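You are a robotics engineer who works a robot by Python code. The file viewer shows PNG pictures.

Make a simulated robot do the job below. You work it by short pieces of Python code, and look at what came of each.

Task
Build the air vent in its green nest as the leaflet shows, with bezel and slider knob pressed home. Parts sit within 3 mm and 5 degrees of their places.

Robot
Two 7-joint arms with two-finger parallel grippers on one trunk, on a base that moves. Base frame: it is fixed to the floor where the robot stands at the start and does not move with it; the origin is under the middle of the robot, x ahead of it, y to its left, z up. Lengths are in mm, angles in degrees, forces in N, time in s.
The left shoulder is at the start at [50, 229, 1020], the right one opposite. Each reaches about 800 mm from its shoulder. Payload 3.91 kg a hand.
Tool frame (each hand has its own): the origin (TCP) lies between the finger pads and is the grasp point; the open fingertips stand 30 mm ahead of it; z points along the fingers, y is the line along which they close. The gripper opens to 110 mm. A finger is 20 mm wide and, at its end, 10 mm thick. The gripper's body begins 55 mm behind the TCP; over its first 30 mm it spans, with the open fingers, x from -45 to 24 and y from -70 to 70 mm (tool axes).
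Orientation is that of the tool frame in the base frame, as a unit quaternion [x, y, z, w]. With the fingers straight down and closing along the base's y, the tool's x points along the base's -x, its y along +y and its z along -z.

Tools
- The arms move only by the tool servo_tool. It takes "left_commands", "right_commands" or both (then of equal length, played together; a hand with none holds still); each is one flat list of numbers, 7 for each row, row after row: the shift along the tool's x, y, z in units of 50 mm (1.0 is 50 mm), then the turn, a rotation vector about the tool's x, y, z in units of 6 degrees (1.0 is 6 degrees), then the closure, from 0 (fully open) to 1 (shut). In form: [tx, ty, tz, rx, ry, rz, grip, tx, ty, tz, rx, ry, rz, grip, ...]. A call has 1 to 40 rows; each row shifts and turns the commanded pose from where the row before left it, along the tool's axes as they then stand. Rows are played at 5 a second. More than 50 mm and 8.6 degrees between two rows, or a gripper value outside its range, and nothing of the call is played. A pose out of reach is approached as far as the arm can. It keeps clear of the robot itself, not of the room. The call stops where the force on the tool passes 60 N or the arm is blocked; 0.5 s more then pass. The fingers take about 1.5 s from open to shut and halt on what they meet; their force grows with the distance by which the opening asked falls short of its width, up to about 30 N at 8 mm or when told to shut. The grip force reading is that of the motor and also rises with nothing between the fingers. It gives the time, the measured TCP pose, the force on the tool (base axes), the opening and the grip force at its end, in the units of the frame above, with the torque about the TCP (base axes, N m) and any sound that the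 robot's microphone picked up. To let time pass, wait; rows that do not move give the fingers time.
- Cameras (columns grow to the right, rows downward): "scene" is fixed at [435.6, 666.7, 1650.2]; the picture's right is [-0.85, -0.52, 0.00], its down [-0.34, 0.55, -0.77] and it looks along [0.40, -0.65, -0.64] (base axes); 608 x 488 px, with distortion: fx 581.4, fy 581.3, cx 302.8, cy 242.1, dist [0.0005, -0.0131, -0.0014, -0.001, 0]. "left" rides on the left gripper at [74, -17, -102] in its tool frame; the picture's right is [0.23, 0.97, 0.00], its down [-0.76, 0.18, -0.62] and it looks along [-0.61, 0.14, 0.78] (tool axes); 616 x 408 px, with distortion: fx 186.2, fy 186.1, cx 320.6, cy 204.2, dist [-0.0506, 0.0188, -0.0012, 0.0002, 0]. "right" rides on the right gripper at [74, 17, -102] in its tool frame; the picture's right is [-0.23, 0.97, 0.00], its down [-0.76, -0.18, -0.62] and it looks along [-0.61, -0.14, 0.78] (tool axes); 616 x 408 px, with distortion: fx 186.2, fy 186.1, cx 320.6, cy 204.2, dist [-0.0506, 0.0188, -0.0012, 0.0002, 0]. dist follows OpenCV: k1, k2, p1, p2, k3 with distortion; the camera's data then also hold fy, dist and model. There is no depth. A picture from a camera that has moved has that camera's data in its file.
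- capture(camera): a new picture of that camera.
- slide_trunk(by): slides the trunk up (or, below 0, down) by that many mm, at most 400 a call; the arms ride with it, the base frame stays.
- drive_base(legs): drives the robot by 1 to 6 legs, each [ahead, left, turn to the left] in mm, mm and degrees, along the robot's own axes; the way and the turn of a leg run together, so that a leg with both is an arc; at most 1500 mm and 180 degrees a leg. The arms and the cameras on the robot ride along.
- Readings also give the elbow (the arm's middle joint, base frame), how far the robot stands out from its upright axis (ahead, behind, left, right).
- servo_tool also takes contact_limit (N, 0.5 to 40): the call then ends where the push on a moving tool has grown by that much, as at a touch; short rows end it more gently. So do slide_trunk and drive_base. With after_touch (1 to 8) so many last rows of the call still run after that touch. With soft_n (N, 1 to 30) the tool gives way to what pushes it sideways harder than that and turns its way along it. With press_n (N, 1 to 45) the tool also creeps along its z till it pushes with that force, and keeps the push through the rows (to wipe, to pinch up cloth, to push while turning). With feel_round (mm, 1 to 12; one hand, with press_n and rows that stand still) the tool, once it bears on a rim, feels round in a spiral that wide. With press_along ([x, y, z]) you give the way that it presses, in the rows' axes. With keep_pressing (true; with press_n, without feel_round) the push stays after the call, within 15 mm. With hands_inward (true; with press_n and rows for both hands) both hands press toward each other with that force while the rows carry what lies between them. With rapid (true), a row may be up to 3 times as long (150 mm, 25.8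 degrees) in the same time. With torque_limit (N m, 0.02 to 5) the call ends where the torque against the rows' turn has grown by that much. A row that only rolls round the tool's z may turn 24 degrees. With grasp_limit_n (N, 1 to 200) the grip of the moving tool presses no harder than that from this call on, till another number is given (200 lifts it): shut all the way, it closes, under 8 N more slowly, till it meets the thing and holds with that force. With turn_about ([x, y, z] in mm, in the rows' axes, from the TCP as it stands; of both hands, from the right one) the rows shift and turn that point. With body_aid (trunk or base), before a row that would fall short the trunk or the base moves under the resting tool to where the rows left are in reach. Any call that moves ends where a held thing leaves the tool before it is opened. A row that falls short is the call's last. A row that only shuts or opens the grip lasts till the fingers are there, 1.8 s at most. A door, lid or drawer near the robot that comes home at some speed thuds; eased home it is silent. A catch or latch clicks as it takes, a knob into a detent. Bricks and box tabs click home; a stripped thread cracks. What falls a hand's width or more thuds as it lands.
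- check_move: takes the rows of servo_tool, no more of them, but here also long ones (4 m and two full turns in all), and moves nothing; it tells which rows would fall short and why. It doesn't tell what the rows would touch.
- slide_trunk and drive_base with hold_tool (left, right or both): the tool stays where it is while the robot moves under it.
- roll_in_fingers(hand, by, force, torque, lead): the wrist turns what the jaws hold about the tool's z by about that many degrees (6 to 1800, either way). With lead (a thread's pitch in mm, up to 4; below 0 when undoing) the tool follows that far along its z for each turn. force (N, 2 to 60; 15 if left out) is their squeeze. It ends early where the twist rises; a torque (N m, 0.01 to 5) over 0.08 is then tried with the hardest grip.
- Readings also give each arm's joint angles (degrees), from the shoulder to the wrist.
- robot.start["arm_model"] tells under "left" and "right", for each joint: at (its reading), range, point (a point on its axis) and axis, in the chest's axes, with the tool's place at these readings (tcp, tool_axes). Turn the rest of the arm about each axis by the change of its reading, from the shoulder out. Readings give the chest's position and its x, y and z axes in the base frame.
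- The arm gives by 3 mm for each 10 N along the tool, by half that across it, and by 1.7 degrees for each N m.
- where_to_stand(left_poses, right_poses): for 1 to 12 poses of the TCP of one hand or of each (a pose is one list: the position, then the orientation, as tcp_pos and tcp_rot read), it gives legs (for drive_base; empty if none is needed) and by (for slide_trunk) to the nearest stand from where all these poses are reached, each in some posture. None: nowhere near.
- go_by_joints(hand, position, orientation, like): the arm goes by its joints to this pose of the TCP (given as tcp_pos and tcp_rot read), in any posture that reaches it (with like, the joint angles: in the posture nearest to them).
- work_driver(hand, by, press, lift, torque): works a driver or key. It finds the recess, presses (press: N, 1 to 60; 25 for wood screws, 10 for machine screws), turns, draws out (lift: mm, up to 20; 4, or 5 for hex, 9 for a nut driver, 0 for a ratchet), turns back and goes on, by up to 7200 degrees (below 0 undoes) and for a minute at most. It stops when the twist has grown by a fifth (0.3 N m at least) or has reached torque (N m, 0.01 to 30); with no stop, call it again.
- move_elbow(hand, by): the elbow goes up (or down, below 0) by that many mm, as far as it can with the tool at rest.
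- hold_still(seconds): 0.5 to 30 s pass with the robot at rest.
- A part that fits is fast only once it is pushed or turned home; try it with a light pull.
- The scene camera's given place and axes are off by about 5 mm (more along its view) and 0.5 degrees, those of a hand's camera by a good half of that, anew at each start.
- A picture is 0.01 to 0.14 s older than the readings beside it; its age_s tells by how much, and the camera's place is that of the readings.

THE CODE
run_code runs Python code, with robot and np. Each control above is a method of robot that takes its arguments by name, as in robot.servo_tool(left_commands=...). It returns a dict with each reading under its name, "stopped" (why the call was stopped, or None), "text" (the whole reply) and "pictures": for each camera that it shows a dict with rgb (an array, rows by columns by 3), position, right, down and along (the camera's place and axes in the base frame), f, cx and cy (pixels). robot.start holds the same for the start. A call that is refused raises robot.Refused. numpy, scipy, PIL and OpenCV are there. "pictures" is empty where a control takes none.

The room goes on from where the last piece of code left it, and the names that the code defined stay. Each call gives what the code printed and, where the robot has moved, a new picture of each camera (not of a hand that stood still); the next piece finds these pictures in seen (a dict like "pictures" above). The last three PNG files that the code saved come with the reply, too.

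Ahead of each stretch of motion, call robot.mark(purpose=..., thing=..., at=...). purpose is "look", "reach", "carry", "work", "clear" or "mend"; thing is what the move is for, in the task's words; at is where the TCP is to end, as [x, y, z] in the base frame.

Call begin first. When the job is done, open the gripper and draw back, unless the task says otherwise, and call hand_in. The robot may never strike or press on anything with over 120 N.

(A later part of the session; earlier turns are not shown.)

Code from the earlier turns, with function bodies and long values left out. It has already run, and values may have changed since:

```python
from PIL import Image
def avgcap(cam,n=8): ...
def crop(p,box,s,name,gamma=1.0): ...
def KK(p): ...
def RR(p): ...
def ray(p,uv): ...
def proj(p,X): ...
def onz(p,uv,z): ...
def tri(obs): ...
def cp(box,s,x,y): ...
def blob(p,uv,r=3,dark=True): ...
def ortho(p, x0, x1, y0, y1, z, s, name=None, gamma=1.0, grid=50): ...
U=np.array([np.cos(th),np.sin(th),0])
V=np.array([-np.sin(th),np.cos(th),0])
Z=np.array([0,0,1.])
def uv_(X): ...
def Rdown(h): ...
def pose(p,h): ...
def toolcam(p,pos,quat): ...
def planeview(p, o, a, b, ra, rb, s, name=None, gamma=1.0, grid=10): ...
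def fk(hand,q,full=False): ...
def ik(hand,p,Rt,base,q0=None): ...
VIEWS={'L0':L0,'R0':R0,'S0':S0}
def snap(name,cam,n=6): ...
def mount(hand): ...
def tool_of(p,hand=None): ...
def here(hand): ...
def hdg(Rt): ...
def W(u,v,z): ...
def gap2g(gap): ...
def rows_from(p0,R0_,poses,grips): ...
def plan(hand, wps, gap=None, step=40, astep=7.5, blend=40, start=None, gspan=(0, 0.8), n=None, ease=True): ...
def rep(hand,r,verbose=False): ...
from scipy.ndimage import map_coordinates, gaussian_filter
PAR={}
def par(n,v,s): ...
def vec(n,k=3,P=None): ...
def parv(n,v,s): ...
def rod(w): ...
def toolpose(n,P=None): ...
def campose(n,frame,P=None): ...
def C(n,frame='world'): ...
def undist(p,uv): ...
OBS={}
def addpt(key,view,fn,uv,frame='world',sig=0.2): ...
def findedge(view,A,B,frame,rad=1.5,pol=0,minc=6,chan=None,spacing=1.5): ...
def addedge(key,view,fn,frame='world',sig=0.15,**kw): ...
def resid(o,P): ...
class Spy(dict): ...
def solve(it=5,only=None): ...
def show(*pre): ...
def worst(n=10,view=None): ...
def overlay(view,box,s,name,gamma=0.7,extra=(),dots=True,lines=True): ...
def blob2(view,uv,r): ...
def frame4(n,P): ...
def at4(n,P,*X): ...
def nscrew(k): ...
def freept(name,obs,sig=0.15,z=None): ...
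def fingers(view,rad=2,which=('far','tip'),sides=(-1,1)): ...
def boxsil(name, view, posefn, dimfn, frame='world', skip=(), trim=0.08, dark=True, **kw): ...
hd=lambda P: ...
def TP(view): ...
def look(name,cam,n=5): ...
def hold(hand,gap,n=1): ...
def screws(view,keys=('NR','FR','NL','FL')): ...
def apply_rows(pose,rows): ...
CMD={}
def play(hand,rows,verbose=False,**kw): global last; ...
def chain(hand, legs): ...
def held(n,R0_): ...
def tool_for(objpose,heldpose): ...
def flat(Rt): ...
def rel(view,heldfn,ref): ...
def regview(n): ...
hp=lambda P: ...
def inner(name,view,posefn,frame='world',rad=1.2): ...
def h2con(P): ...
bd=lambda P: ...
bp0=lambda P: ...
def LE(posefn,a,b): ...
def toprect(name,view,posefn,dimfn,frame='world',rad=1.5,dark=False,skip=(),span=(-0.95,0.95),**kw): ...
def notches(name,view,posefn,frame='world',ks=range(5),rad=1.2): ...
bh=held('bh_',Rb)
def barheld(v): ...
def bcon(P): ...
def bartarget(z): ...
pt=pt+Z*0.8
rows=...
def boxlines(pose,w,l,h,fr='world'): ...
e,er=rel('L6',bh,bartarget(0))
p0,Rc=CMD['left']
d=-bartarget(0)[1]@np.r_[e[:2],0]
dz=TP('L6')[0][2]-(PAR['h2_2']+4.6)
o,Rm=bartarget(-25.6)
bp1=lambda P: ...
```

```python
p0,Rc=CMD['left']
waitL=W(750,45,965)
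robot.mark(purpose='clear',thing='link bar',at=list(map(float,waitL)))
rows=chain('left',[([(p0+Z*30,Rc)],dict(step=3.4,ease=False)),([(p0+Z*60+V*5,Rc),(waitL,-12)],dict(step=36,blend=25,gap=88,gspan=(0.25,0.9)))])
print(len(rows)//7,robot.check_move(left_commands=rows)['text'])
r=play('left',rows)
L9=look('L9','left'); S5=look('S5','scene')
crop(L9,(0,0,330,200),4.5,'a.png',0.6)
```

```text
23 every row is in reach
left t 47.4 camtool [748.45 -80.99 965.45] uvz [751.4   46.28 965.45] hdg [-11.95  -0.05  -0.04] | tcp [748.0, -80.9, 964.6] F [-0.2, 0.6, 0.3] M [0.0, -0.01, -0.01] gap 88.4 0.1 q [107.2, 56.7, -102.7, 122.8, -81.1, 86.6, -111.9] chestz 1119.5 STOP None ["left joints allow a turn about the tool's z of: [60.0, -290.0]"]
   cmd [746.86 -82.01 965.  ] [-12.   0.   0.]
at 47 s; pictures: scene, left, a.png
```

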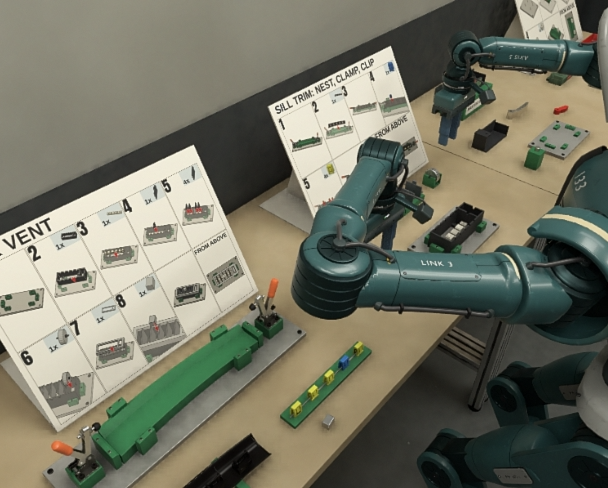

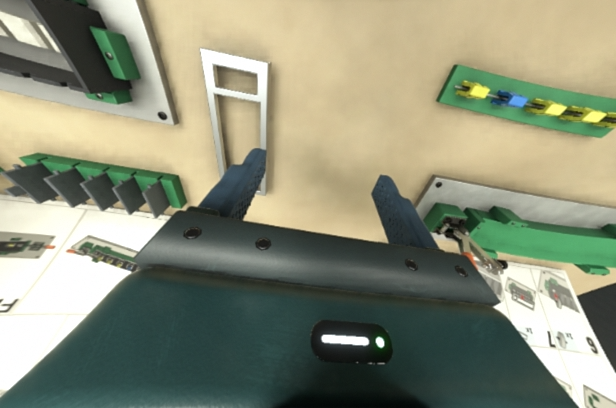

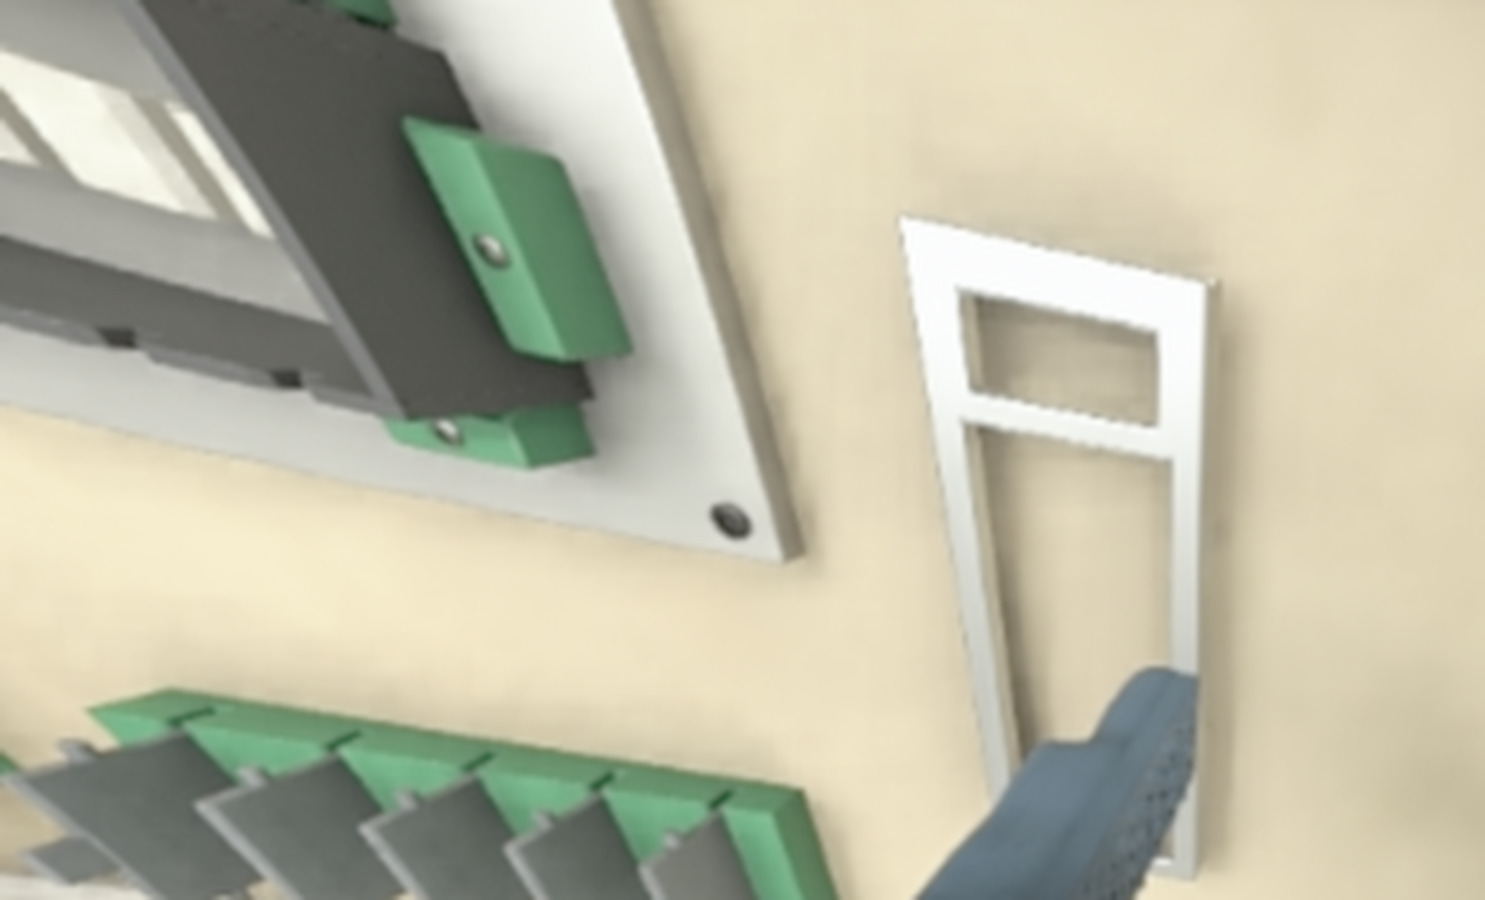

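```python
print(screws('L9',('FL',))); fingers('L9',1.5,sides=(1,)); solve(3)
b=(395,45)
rn=[(295,425),(540,372),(797,312),(1087,240),(1435,143)]; rf=[(258,708),(470,662),(690,620),(925,570),(1180,513)]
ln=[(3,782),(200,803),(364,825),(510,848),(645,868)]
VN=[]
for k in range(5):
    X,e=tri([(C('R10'),cp(b,7,*rn[k])),(C('L9'),cp((0,0),4.5,*ln[k]))]); F=onz(C('R10'),cp(b,7,*rf[k]),X[2]); VN.append((X,F))
    print(k,uv_(X),uv_(F),e)
o=(VN[4][0]+VN[4][1])/2
a=planeview(C('R10'),o-V*1.2,U,-Z,(-35,35),(-15,45),11,None,0.6,5)
o=(VN[0][0]+VN[0][1])/2
b_=planeview(C('L9'),o+V*1.2,U,-Z,(-35,35),(-15,45),11,None,0.6,5)
c=planeview(C('R8'),o+V*1.2,U,-Z,(-35,35),(-15,45),11,None,0.6,5)
d=planeview(C('R10'),o-V*1.2,U,-Z,(-35,35),(-15,45),11,None,0.6,5)
Image.fromarray(np.vstack([np.hstack([a,b_]),np.hstack([c,d])])).save('a.png')
```

```text
[('FL', array([1.1, 1.9]))]
0 [ 838.48 -282.2   891.15] [ 879.37 -282.61  891.15] [array([0.35, 1.08]), array([-0.78, -1.06])]
1 [ 838.16 -249.77  890.71] [ 879.05 -250.15  890.71] [array([0.09, 0.29]), array([-0.13, -0.26])]
2 [ 838.2  -217.79  890.58] [ 879.63 -217.71  890.58] [array([0.04, 0.16]), array([-0.05, -0.13])]
3 [ 838.59 -185.53  890.78] [ 879.44 -185.73  890.78] [array([0.09, 0.34]), array([-0.07, -0.27])]
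4 [ 838.73 -153.23  890.77] [ 879.28 -154.43  890.77] [array([0.11, 0.4 ]), array([-0.06, -0.3 ])]
at 47 s; pictures: a.png
```

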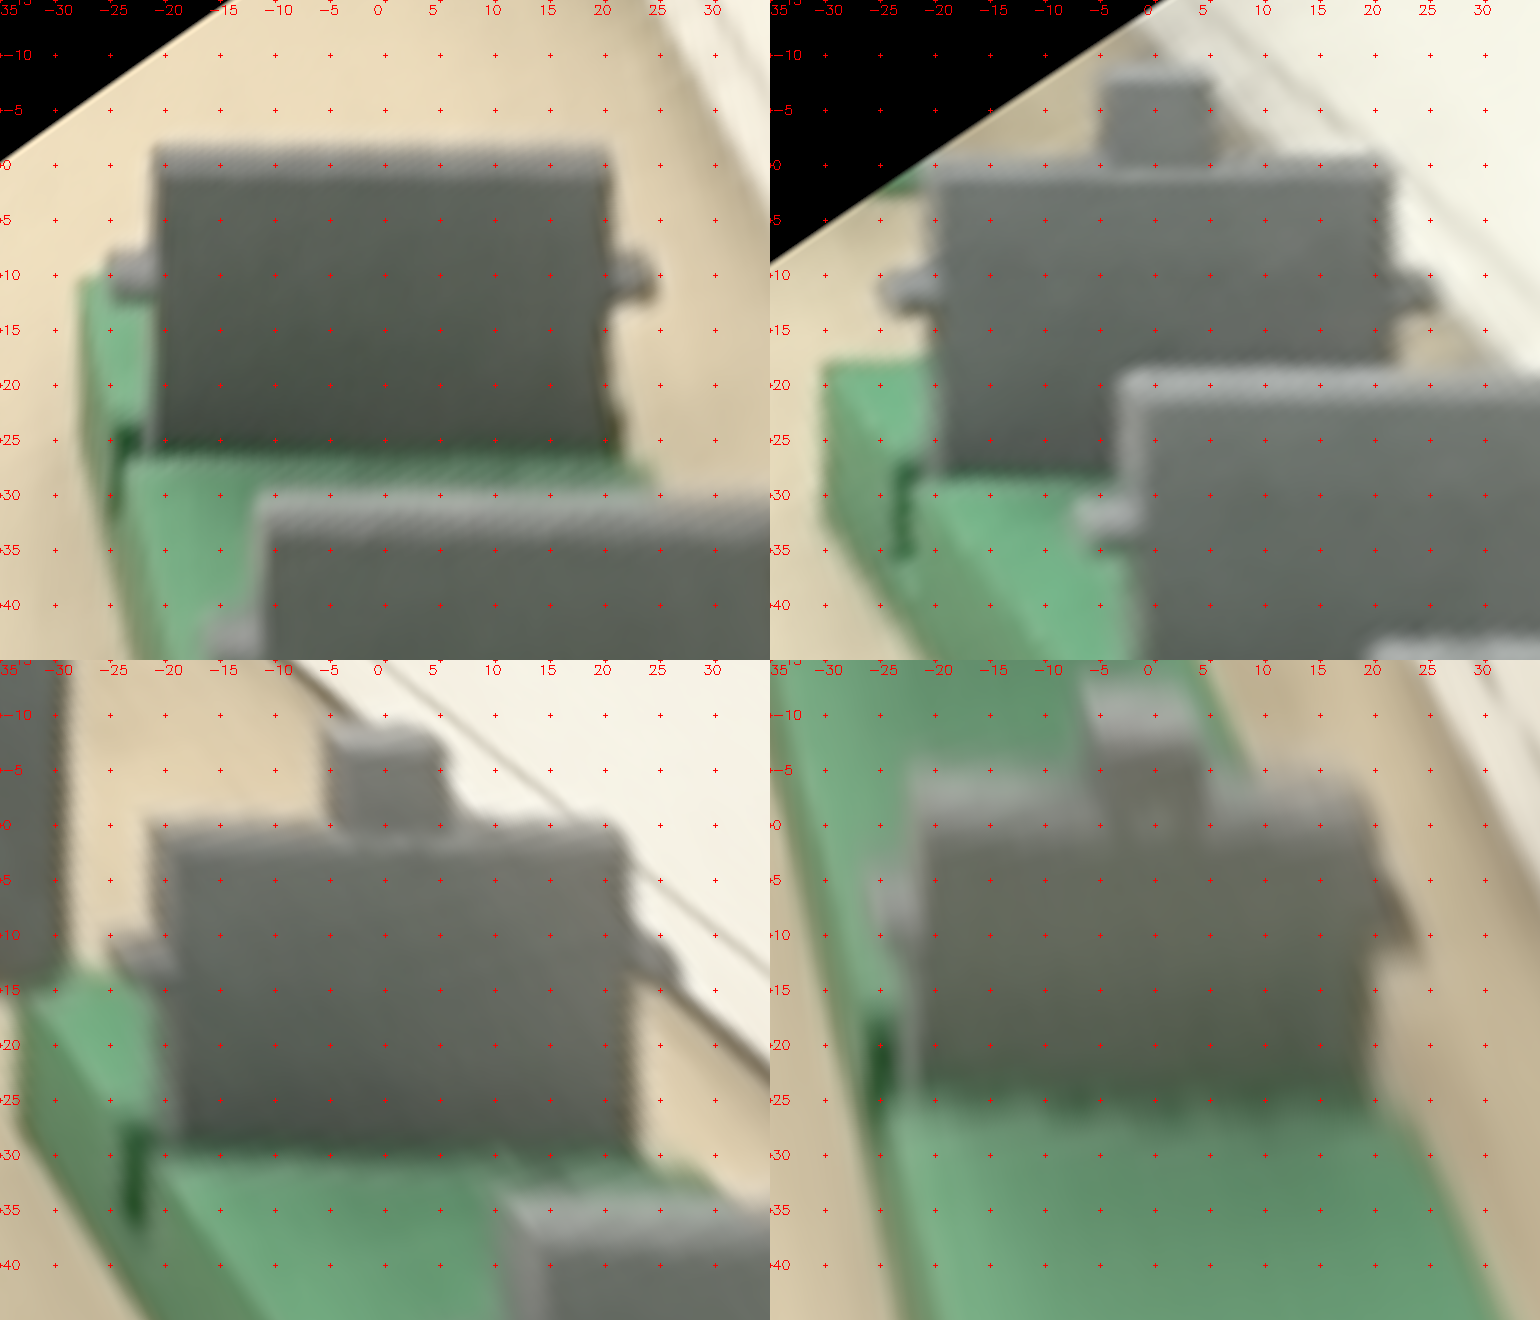

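```python
OBS[('L9','nsFL')]['sig']=0.6
from scipy.ndimage import spline_filter
_fe=findedge
def findedge(view,A,B,frame,rad=1.5,pol=0,minc=6,chan=None,spacing=1.5,color=False):
    if not color: return _fe(view,A,B,frame,rad,pol,minc,chan,spacing)
    c=C(view,frame); p=VIEWS[view]
    if 'sp' not in p: p['sp']=[spline_filter(np.asarray(p['rgb'],float)[...,k]) for k in range(3)]
    e=proj(c,[A,B]); n=int(np.clip(np.linalg.norm(e[1]-e[0])/spacing,2,40))
    ts=(np.arange(n)+.5)/n; X=A+(B-A)*ts[:,None]; uv=proj(c,X); d=proj(c,X+(B-A)*1e-3)-uv
    d/=np.linalg.norm(d,axis=1)[:,None]; nr=np.c_[-d[:,1],d[:,0]]
    ss=np.arange(-rad-1.5,rad+1.501,0.1); pts=uv[:,None,:]+ss[None,:,None]*nr[:,None,:]
    pr=np.stack([map_coordinates(g,[pts[...,1],pts[...,0]],order=3,mode='nearest',prefilter=False) for g in p['sp']],-1)
    gr=gaussian_filter(pr,(0,4,0),order=(0,1,0))*10; ins=np.abs(ss)<=rad; out=[]; H_,W_=p['g'].shape
    for i in range(n):
        if not(2<uv[i,0]<W_-3 and 2<uv[i,1]<H_-3): continue
        dc=gr[i][ins].sum(0); dc/=np.linalg.norm(dc)*np.sqrt(3)+1e-9
        v=(gr[i]@dc)[ins]; j=int(np.argmax(v))
        if j in(0,len(v)-1) or v[j]<minc: continue
        dj=0.5*(v[j-1]-v[j+1])/(v[j-1]-2*v[j]+v[j+1]); out.append(uv[i]+(ss[ins][j]+0.1*dj)*nr[i])
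    return np.array(out)
par('v_w',21,1); par('v_t',1.25,0.4); par('v_z',890.5,2)
Ruv=np.stack([U,V,Z],1)
def vrack(k): return lambda P:(W(P[f'vk{k}_0'],P[f'vk{k}_1'],P['v_z']),Ruv@rod([P[f'vk{k}_2'],0,P[f'vk{k}_3']]))
for k in range(5): parv(f'vk{k}_',[859,uv_(VN[k][0])[1],0,0],[2,2,1.5,0.6])
vd24=lambda P:(P['v_w'],P['v_t'],24)
for rad in(2,1.2):
    for k in range(5):
        boxsil(f'v{k}','R10',vrack(k),vd24,skip=('0--','0+-','-0-','+0+'),rad=rad,color=True,trim={'-+0':(0.7,0.97),'+-0':(0.05,0.4)},sig=0.2)
        for v in('L9','R8','L7','L6'):
            if (v=='L7' and k<2) or (v=='L6' and k<1) or (v=='R8' and k==4): continue
            boxsil(f'v{k}',v,vrack(k),vd24,skip=('0--','0+-','-0-','+0+'),rad=rad,color=True,trim={'--0':(0.7,0.97),'++0':(0.7,0.97)},sig=0.2)
    solve()
show('v_','vk'); worst(14)
overlay('R10',(395,45,610,155),7,'a.png',0.6); overlay('R8',(440,0,616,235),5,'b.png',0.6); overlay('L9',(0,140,200,230),7,'c.png',0.6)
```

```text
v_w=20.71±0.06; v_t=1.44±0.06; v_z=890.50±0.42; vk0_0=859.34±0.26; vk0_1=-281.35±0.30; vk0_2=0.65±0.77; vk0_3=-0.06±0.22; vk1_0=859.42±0.27; vk1_1=-249.52±0.27; vk1_2=1.25±0.75; vk1_3=0.35±0.18; vk2_0=859.49±0.27; vk2_1=-217.42±0.25; vk2_2=0.40±0.68; vk2_3=0.16±0.15; vk3_0=859.34±0.28; vk3_1=-185.35±0.23; vk3_2=0.87±0.65; vk3_3=-0.05±0.14; vk4_0=859.48±0.30; vk4_1=-153.38±0.23; vk4_2=1.35±0.68; vk4_3=-0.10±0.16
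median 0.14 [(('R10', 'v2-+0'), 0.81), (('L6', 'v10-+'), 0.79), (('L9', 'nsFL'), 0.79), (('R10', 'v00++'), 0.7), (('R6', 'hhin_end'), 0.67), (('L8', 'b1n3-1'), 0.65), (('L8', 'b1n4-1'), 0.61), (('L4', 'b0n0-1'), 0.6), (('L7', 'bh+0'), 0.59), (('L6', 'v20-+'), 0.57), (('L4', 'b0n4-1'), 0.57), (('R8', 'v00-+'), 0.57), (('R6', 'hh+0+'), 0.56), (('L8', 'b1n41'), 0.53)]
at 47 s; pictures: a.png, b.png, c.png
```

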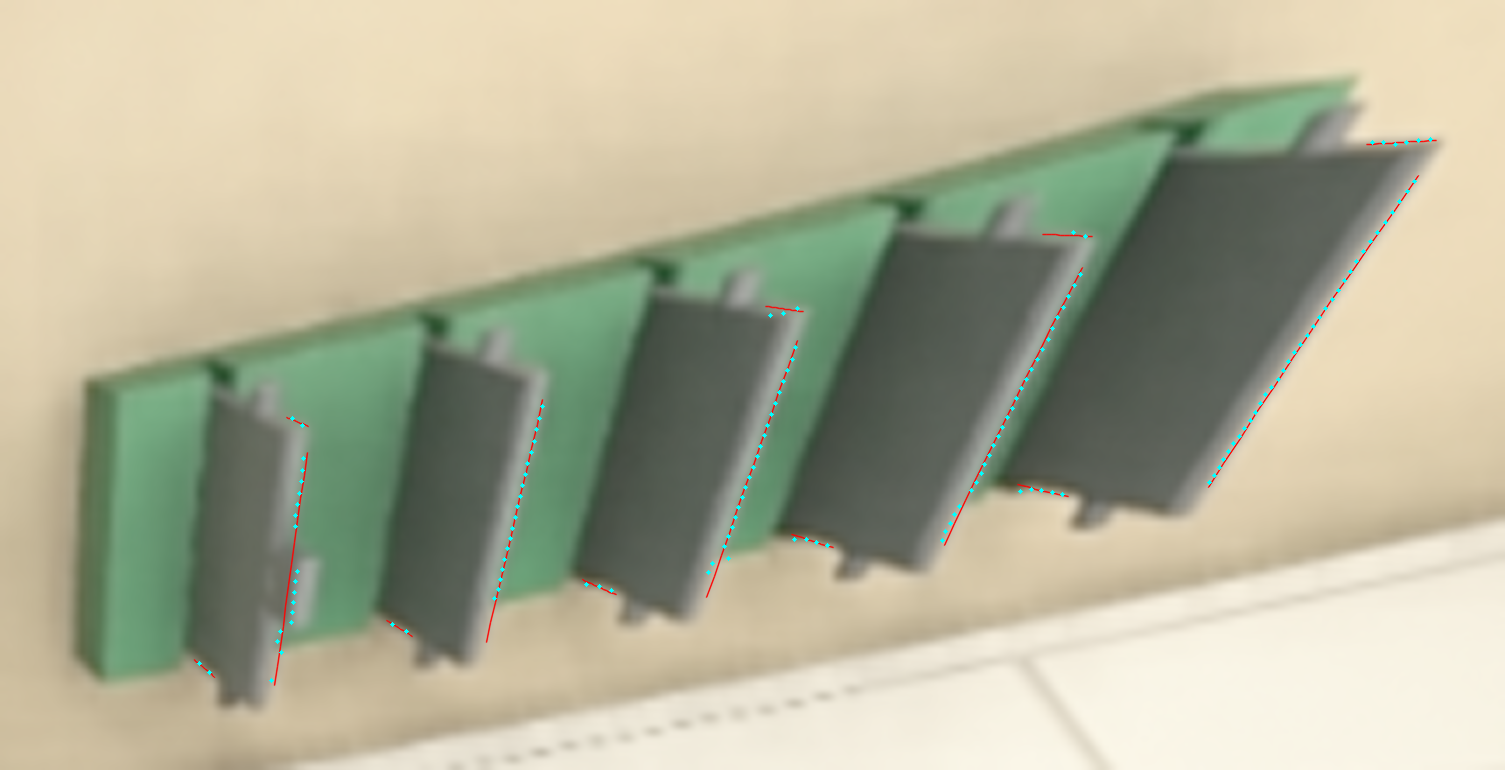

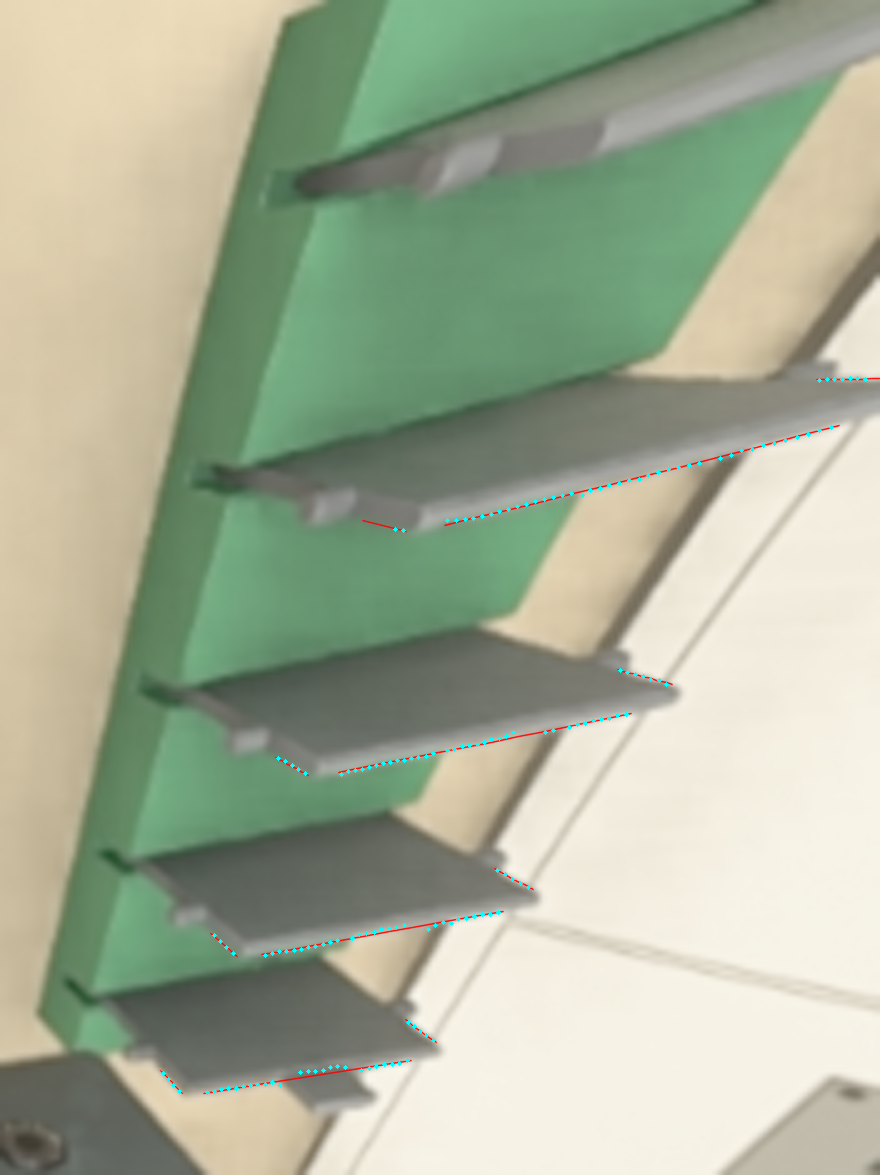

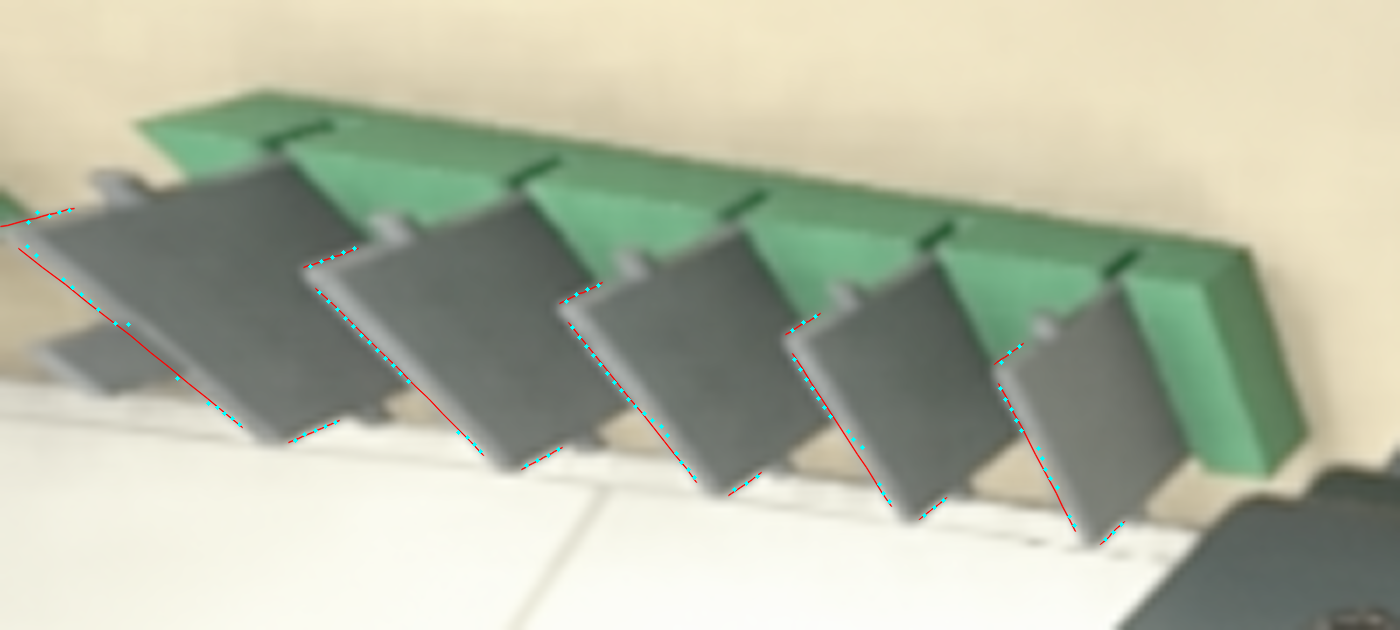

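```python
HV=-9.8
def reach_vane(k,depth,name,pre=(),thing='vane'):
    g=W(PAR[f'vk{k}_0'],PAR[f'vk{k}_1'],PAR['v_z']+30-depth)-OFFR
    robot.mark(purpose='reach',thing=thing,at=list(map(float,g)))
    rows=chain('right',[(list(pre)+[(g+Z*40,HV),(g+Z*(depth+14),HV)],dict(step=34,blend=30,gap=20,gspan=(0.2,0.6))),([(g,HV)],dict(step=6))])
    r=play('right',rows); look(name,'right'); return g
OFFR=np.array([0,0,0.])
reach_vane(0,6,'R11',thing='middle vane')
def rackview(v,ks,rad=1.5):
    for k in ks: boxsil(f'v{k}',v,vrack(k),vd24,skip=('0--','0+-','-0-','+0+','+0-'),rad=rad,color=True,trim={'-+0':(0.7,0.97),'+-0':(0.05,0.4),'--0':(0.7,0.97)},sig=0.2)
for rad in(2,1.2): rackview('R11',(1,2,3,4),rad); solve(3)
worst(view='R11')
def intool(view,pose):
    t,Rt=toolpose(view); return Rt.T@(pose[0]-t)
print(intool('R11',vrack(0)(PAR)),TP('R11')[0]-CMD['right'][0])
overlay('R11',(230,20,616,240),4,'a.png',0.6)
```

```text
right t 49.9 camtool [ 799.58 -422.17  913.89] uvz [ 859.28 -281.41  913.89] hdg [-10.06   0.01  -0.03] | tcp [798.7, -421.8, 916.0] F [-0.1, -0.1, -0.5] M [0.01, -0.03, 0.0] gap 20.3 0.0 q [92.7, 25.0, -96.8, 83.3, -86.8, 84.8, -127.4] chestz 1120.1 STOP None ["right joints allow a turn about the tool's z of: [300.0, -40.0]"]
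   cmd [ 799.65 -422.12  914.5 ] [-9.8  0.   0. ]
median 0.22 [(('R11', 'v2-+0'), 0.73), (('R11', 'v3-+0'), 0.44), (('R11', 'v10++'), 0.41), (('R11', 'v1-+0'), 0.3), (('R11', 'v1+-0'), 0.24), (('R11', 'v20++'), 0.23), (('R11', 'v40++'), 0.2), (('R11', 'v30++'), 0.12), (('R11', 'v4-+0'), 0.08), (('R11', 'v2+-0'), 0.05)]
[-0.89  0.15 24.76] [-0.81  0.09  0.63]
at 50 s; pictures: scene, right, a.png
```

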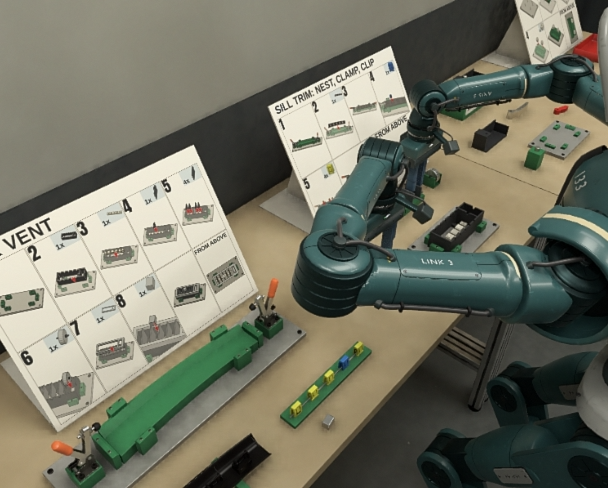

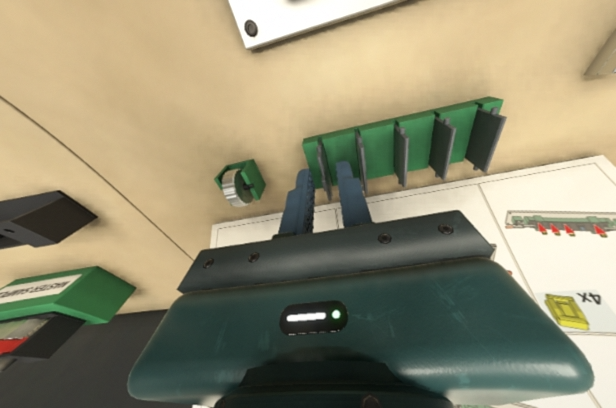

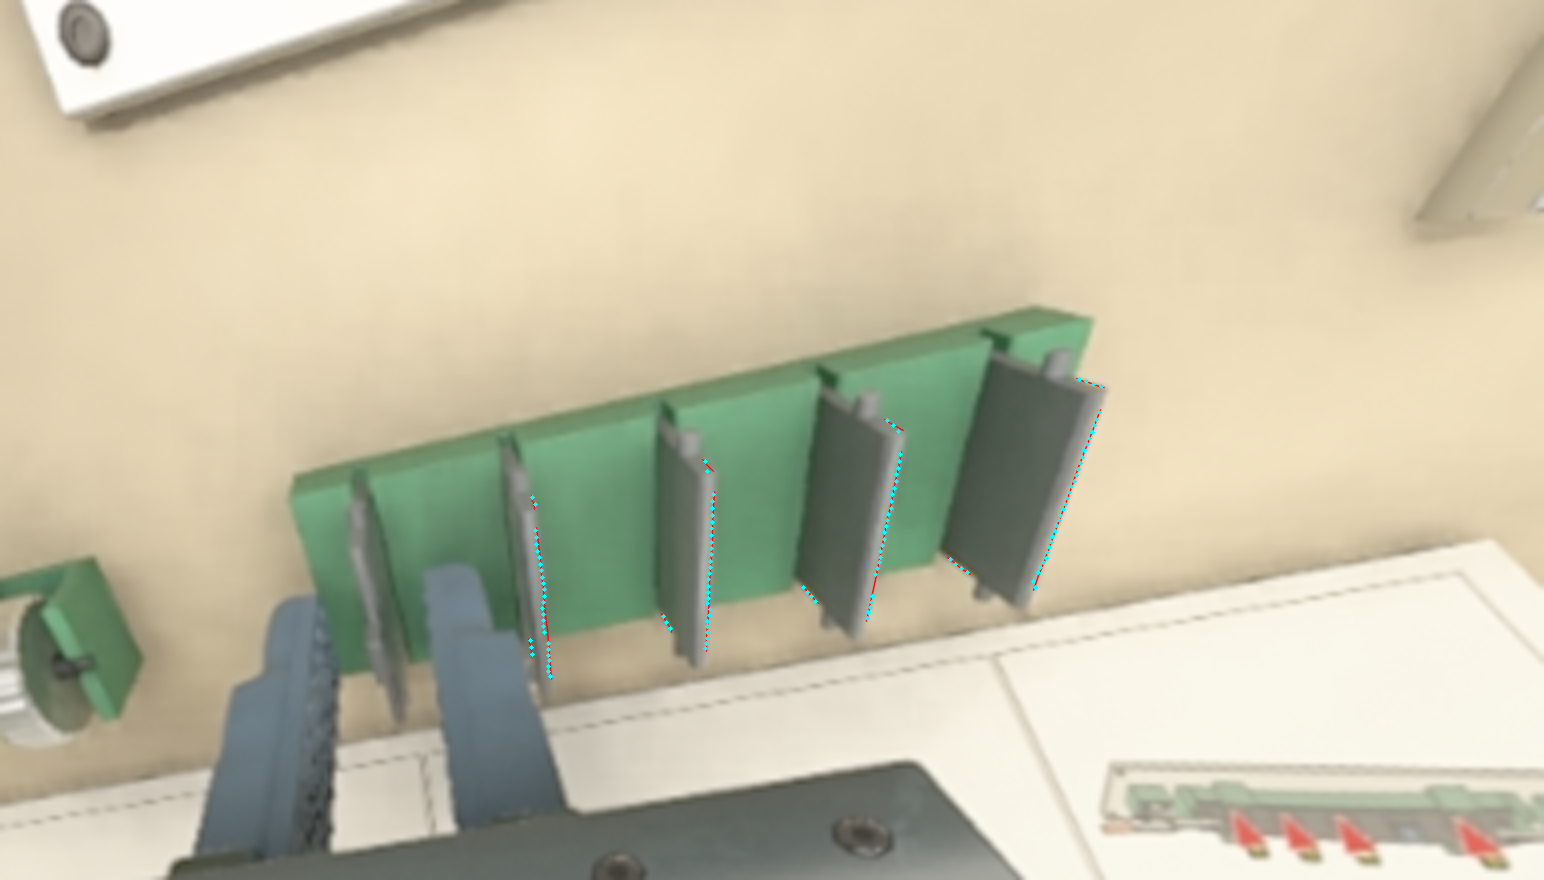

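```python
print(screws('R11',('FR',)))
r=play('right',hold('right',0),grasp_limit_n=12)
R12=look('R12','right'); L10=look('L10','left')
print(screws('R12',('FR',))); rackview('R12',(1,2,3,4)); solve(3)
print(intool('R12',vrack(0)(PAR)))
def vanelines(pose,fr='world'):
    o,Rm=pose; L=[]
    for s in(-1.5,1.5):
        pts=[(-21,-36),(-21,-12),(-25,-12),(-25,-9),(-21,-9),(-21,0),(21,0),(21,-9),(25,-9),(25,-12),(21,-12),(21,-36),(-21,-36)]
        P3=[o+Rm@np.array([a,s,b]) for a,b in pts]; L+=[(P3[i],P3[i+1],fr) for i in range(len(P3)-1)]
    return L
a=overlay('R12',(285,120,365,215),9,None,0.6,lines=False); b=overlay('R12',(285,120,365,215),9,None,0.6,vanelines(vrack(0)(PAR)),lines=False)
Image.fromarray(np.hstack([a,b])).save('a.png')
a=overlay('L9',(0,140,120,225),8,None,0.6,lines=False); b=overlay('L10',(0,140,120,225),8,None,0.6,lines=False)
Image.fromarray(np.vstack([a,b])).save('b.png')
```

```text
[('FR', array([-0.1, -0. ]))]
right t 51.5 camtool [ 799.74 -421.76  913.77] uvz [ 859.37 -280.98  913.77] hdg [-10.03   0.     0.07] | tcp [798.8, -421.4, 915.9] F [-0.3, 0.7, -0.5] M [0.02, -0.03, 0.02] gap 2.8 12.7 q [92.7, 25.0, -96.8, 83.3, -86.8, 84.7, -127.4] chestz 1120.1 STOP None ["right joints allow a turn about the tool's z of: [300.0, -40.0]"]
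   cmd [ 799.65 -422.12  914.5 ] [-9.8  0.   0. ]
[('FR', array([0.1, 0.2]))]
[-0.74 -0.35 24.54]
at 52 s; pictures: scene, right, a.png, b.png
```

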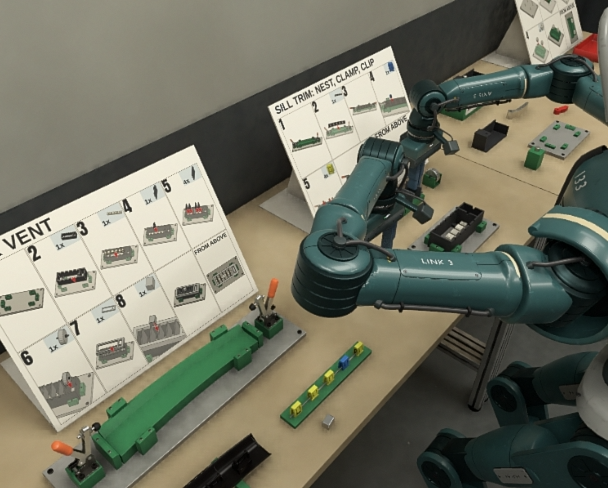

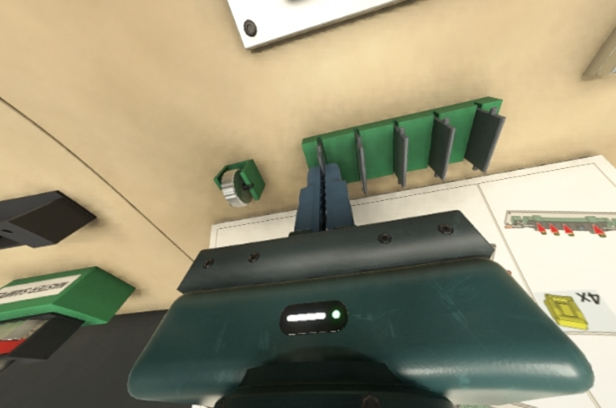

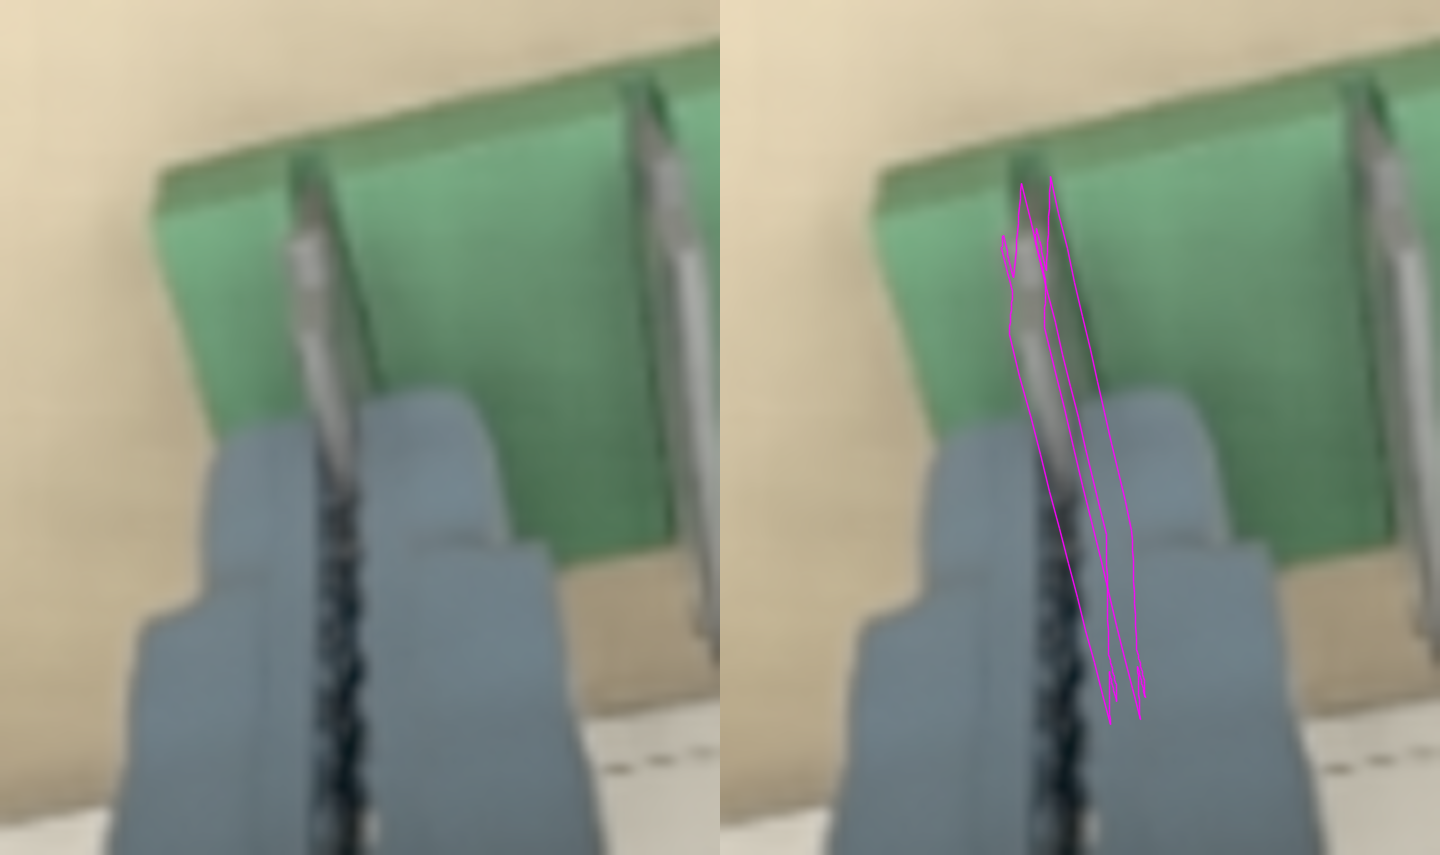

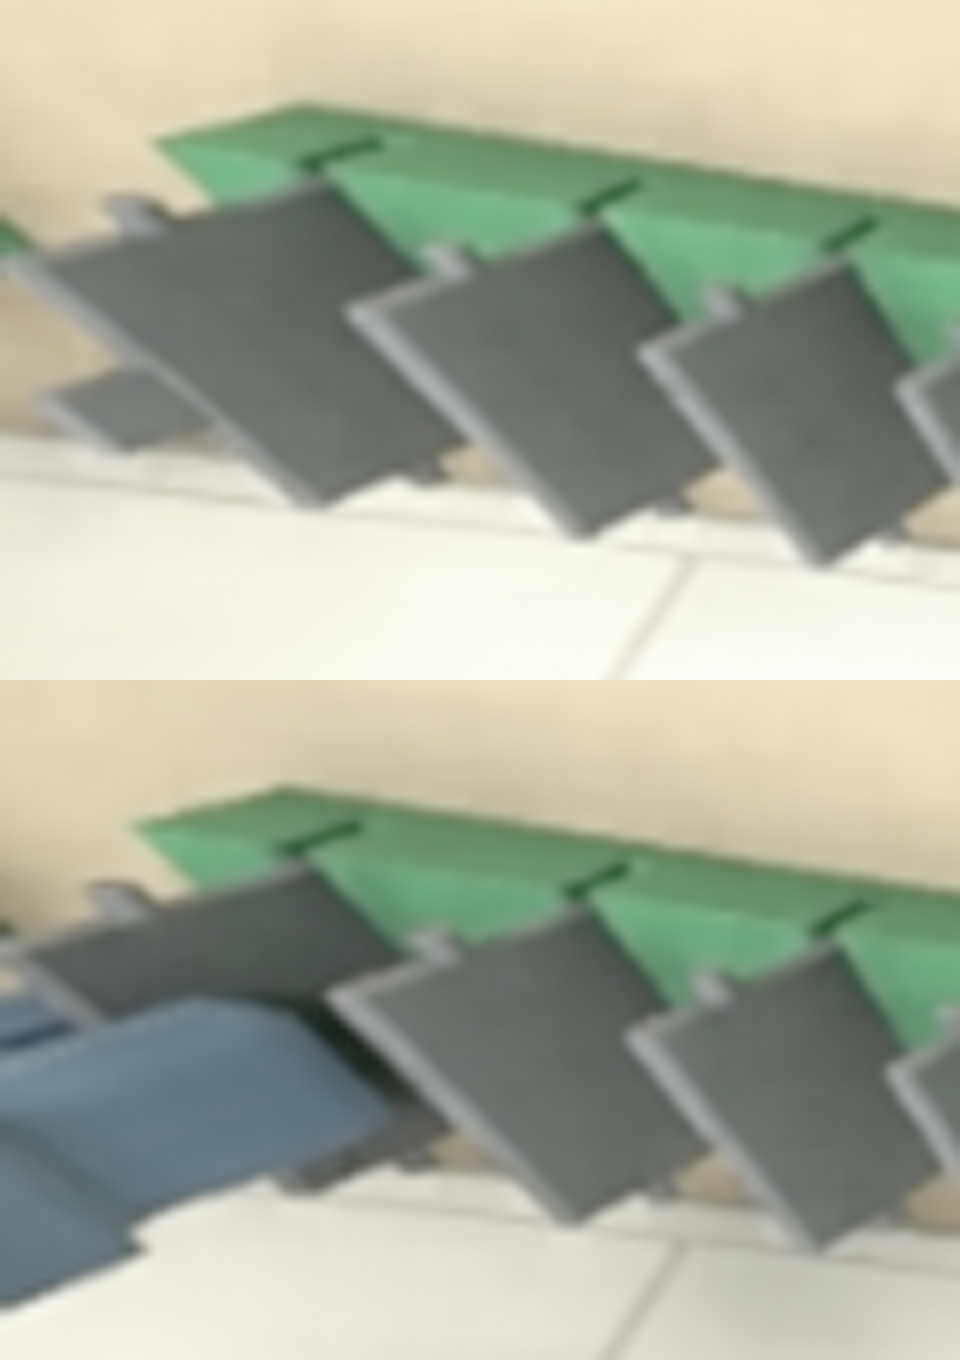

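```python
par('h_n',14.3,0.5)
Rv=Rdown(0).inv().as_matrix()
def slot(i,z=0):
    oh,Rh_=hp(PAR); return oh+Rh_[:,1]*(PAR['h_n']+20*i)+Z*z,Rh_
def carry_vane(k,i,gview,name,thing='vane'):
    t=intool(gview,vrack(k)(PAR)); parv(f'vh{k}_t',[t[0],0,t[2]],[0.3,0.15,0.3]); parv(f'vh{k}_r',[0,0,0],[0.3,0.15,0.3]); vh=held(f'vh{k}_',Rv)
    pt,Rt=tool_for(slot(i,40),vh(PAR)); pt=pt-OFFN; h=hdg(Rt)[0]+HOFF
    p0,Rc=CMD['right']
    robot.mark(purpose='carry',thing=thing,at=[float(pt[0]),float(pt[1]),float(pt[2]-33)])
    rows=chain('right',[([(p0+Z*14,Rc)],dict(step=3.6,ease=False)),([(p0+Z*70,Rc),(pt+Z*22,h),(pt,h)],dict(step=32,blend=28))])
    r=play('right',rows); look(name,'right'); return vh
OFFN=np.zeros(3); HOFF=0.15
vh=carry_vane(0,0,'R12','R13','middle vane')
print(screws('R13')); solve(3); print(rel('R13',vh,slot(0)),TP('R13')[0]-CMD['right'][0])
overlay('R13',(200,70,440,210),6,'a.png',0.6,boxlines(hp(PAR),25,70,0)+boxlines(hp(PAR),22,67,0)+vanelines(vh(PAR),'tool'))
o,Rm=hp(PAR)
a=planeview(C('R13'),o,-Rm[:,1],-Rm[:,0],(-78,78),(-35,35),10,None,0.5,5)
b=planeview(C('R13'),o-Z*24.4,-Rm[:,1],-Rm[:,0],(-78,78),(-25,25),10,None,0.7,5)
Image.fromarray(np.vstack([a,b])).save('b.png')
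```

```text
right t 54.7 camtool [ 663.72 -318.3   963.96] uvz [ 707.86 -201.92  963.96] hdg [-9.93  0.2  -0.06] | tcp [664.4, -318.4, 964.5] F [-1.0, -0.3, 0.0] M [-0.04, 0.01, -0.01] gap 2.6 13.0 q [99.1, 23.5, -92.9, 114.3, -82.0, 87.3, -95.1] chestz 1120.3 STOP None ["right joints allow a turn about the tool's z of: [310.0, -70.0]"]
   cmd [ 665.17 -317.62  962.73] [-9.75  0.    0.  ]
[('NR', array([-0. , -0.9])), ('NL', array([-0.3, -0.7])), ('FL', array([-0.2, -0.6]))]
(array([-0.99, -0.29, 41.37]), array([-0.  ,  0.11, -0.05])) [-0.98 -0.18  1.4 ]
at 55 s; pictures: scene, right, a.png, b.png
```

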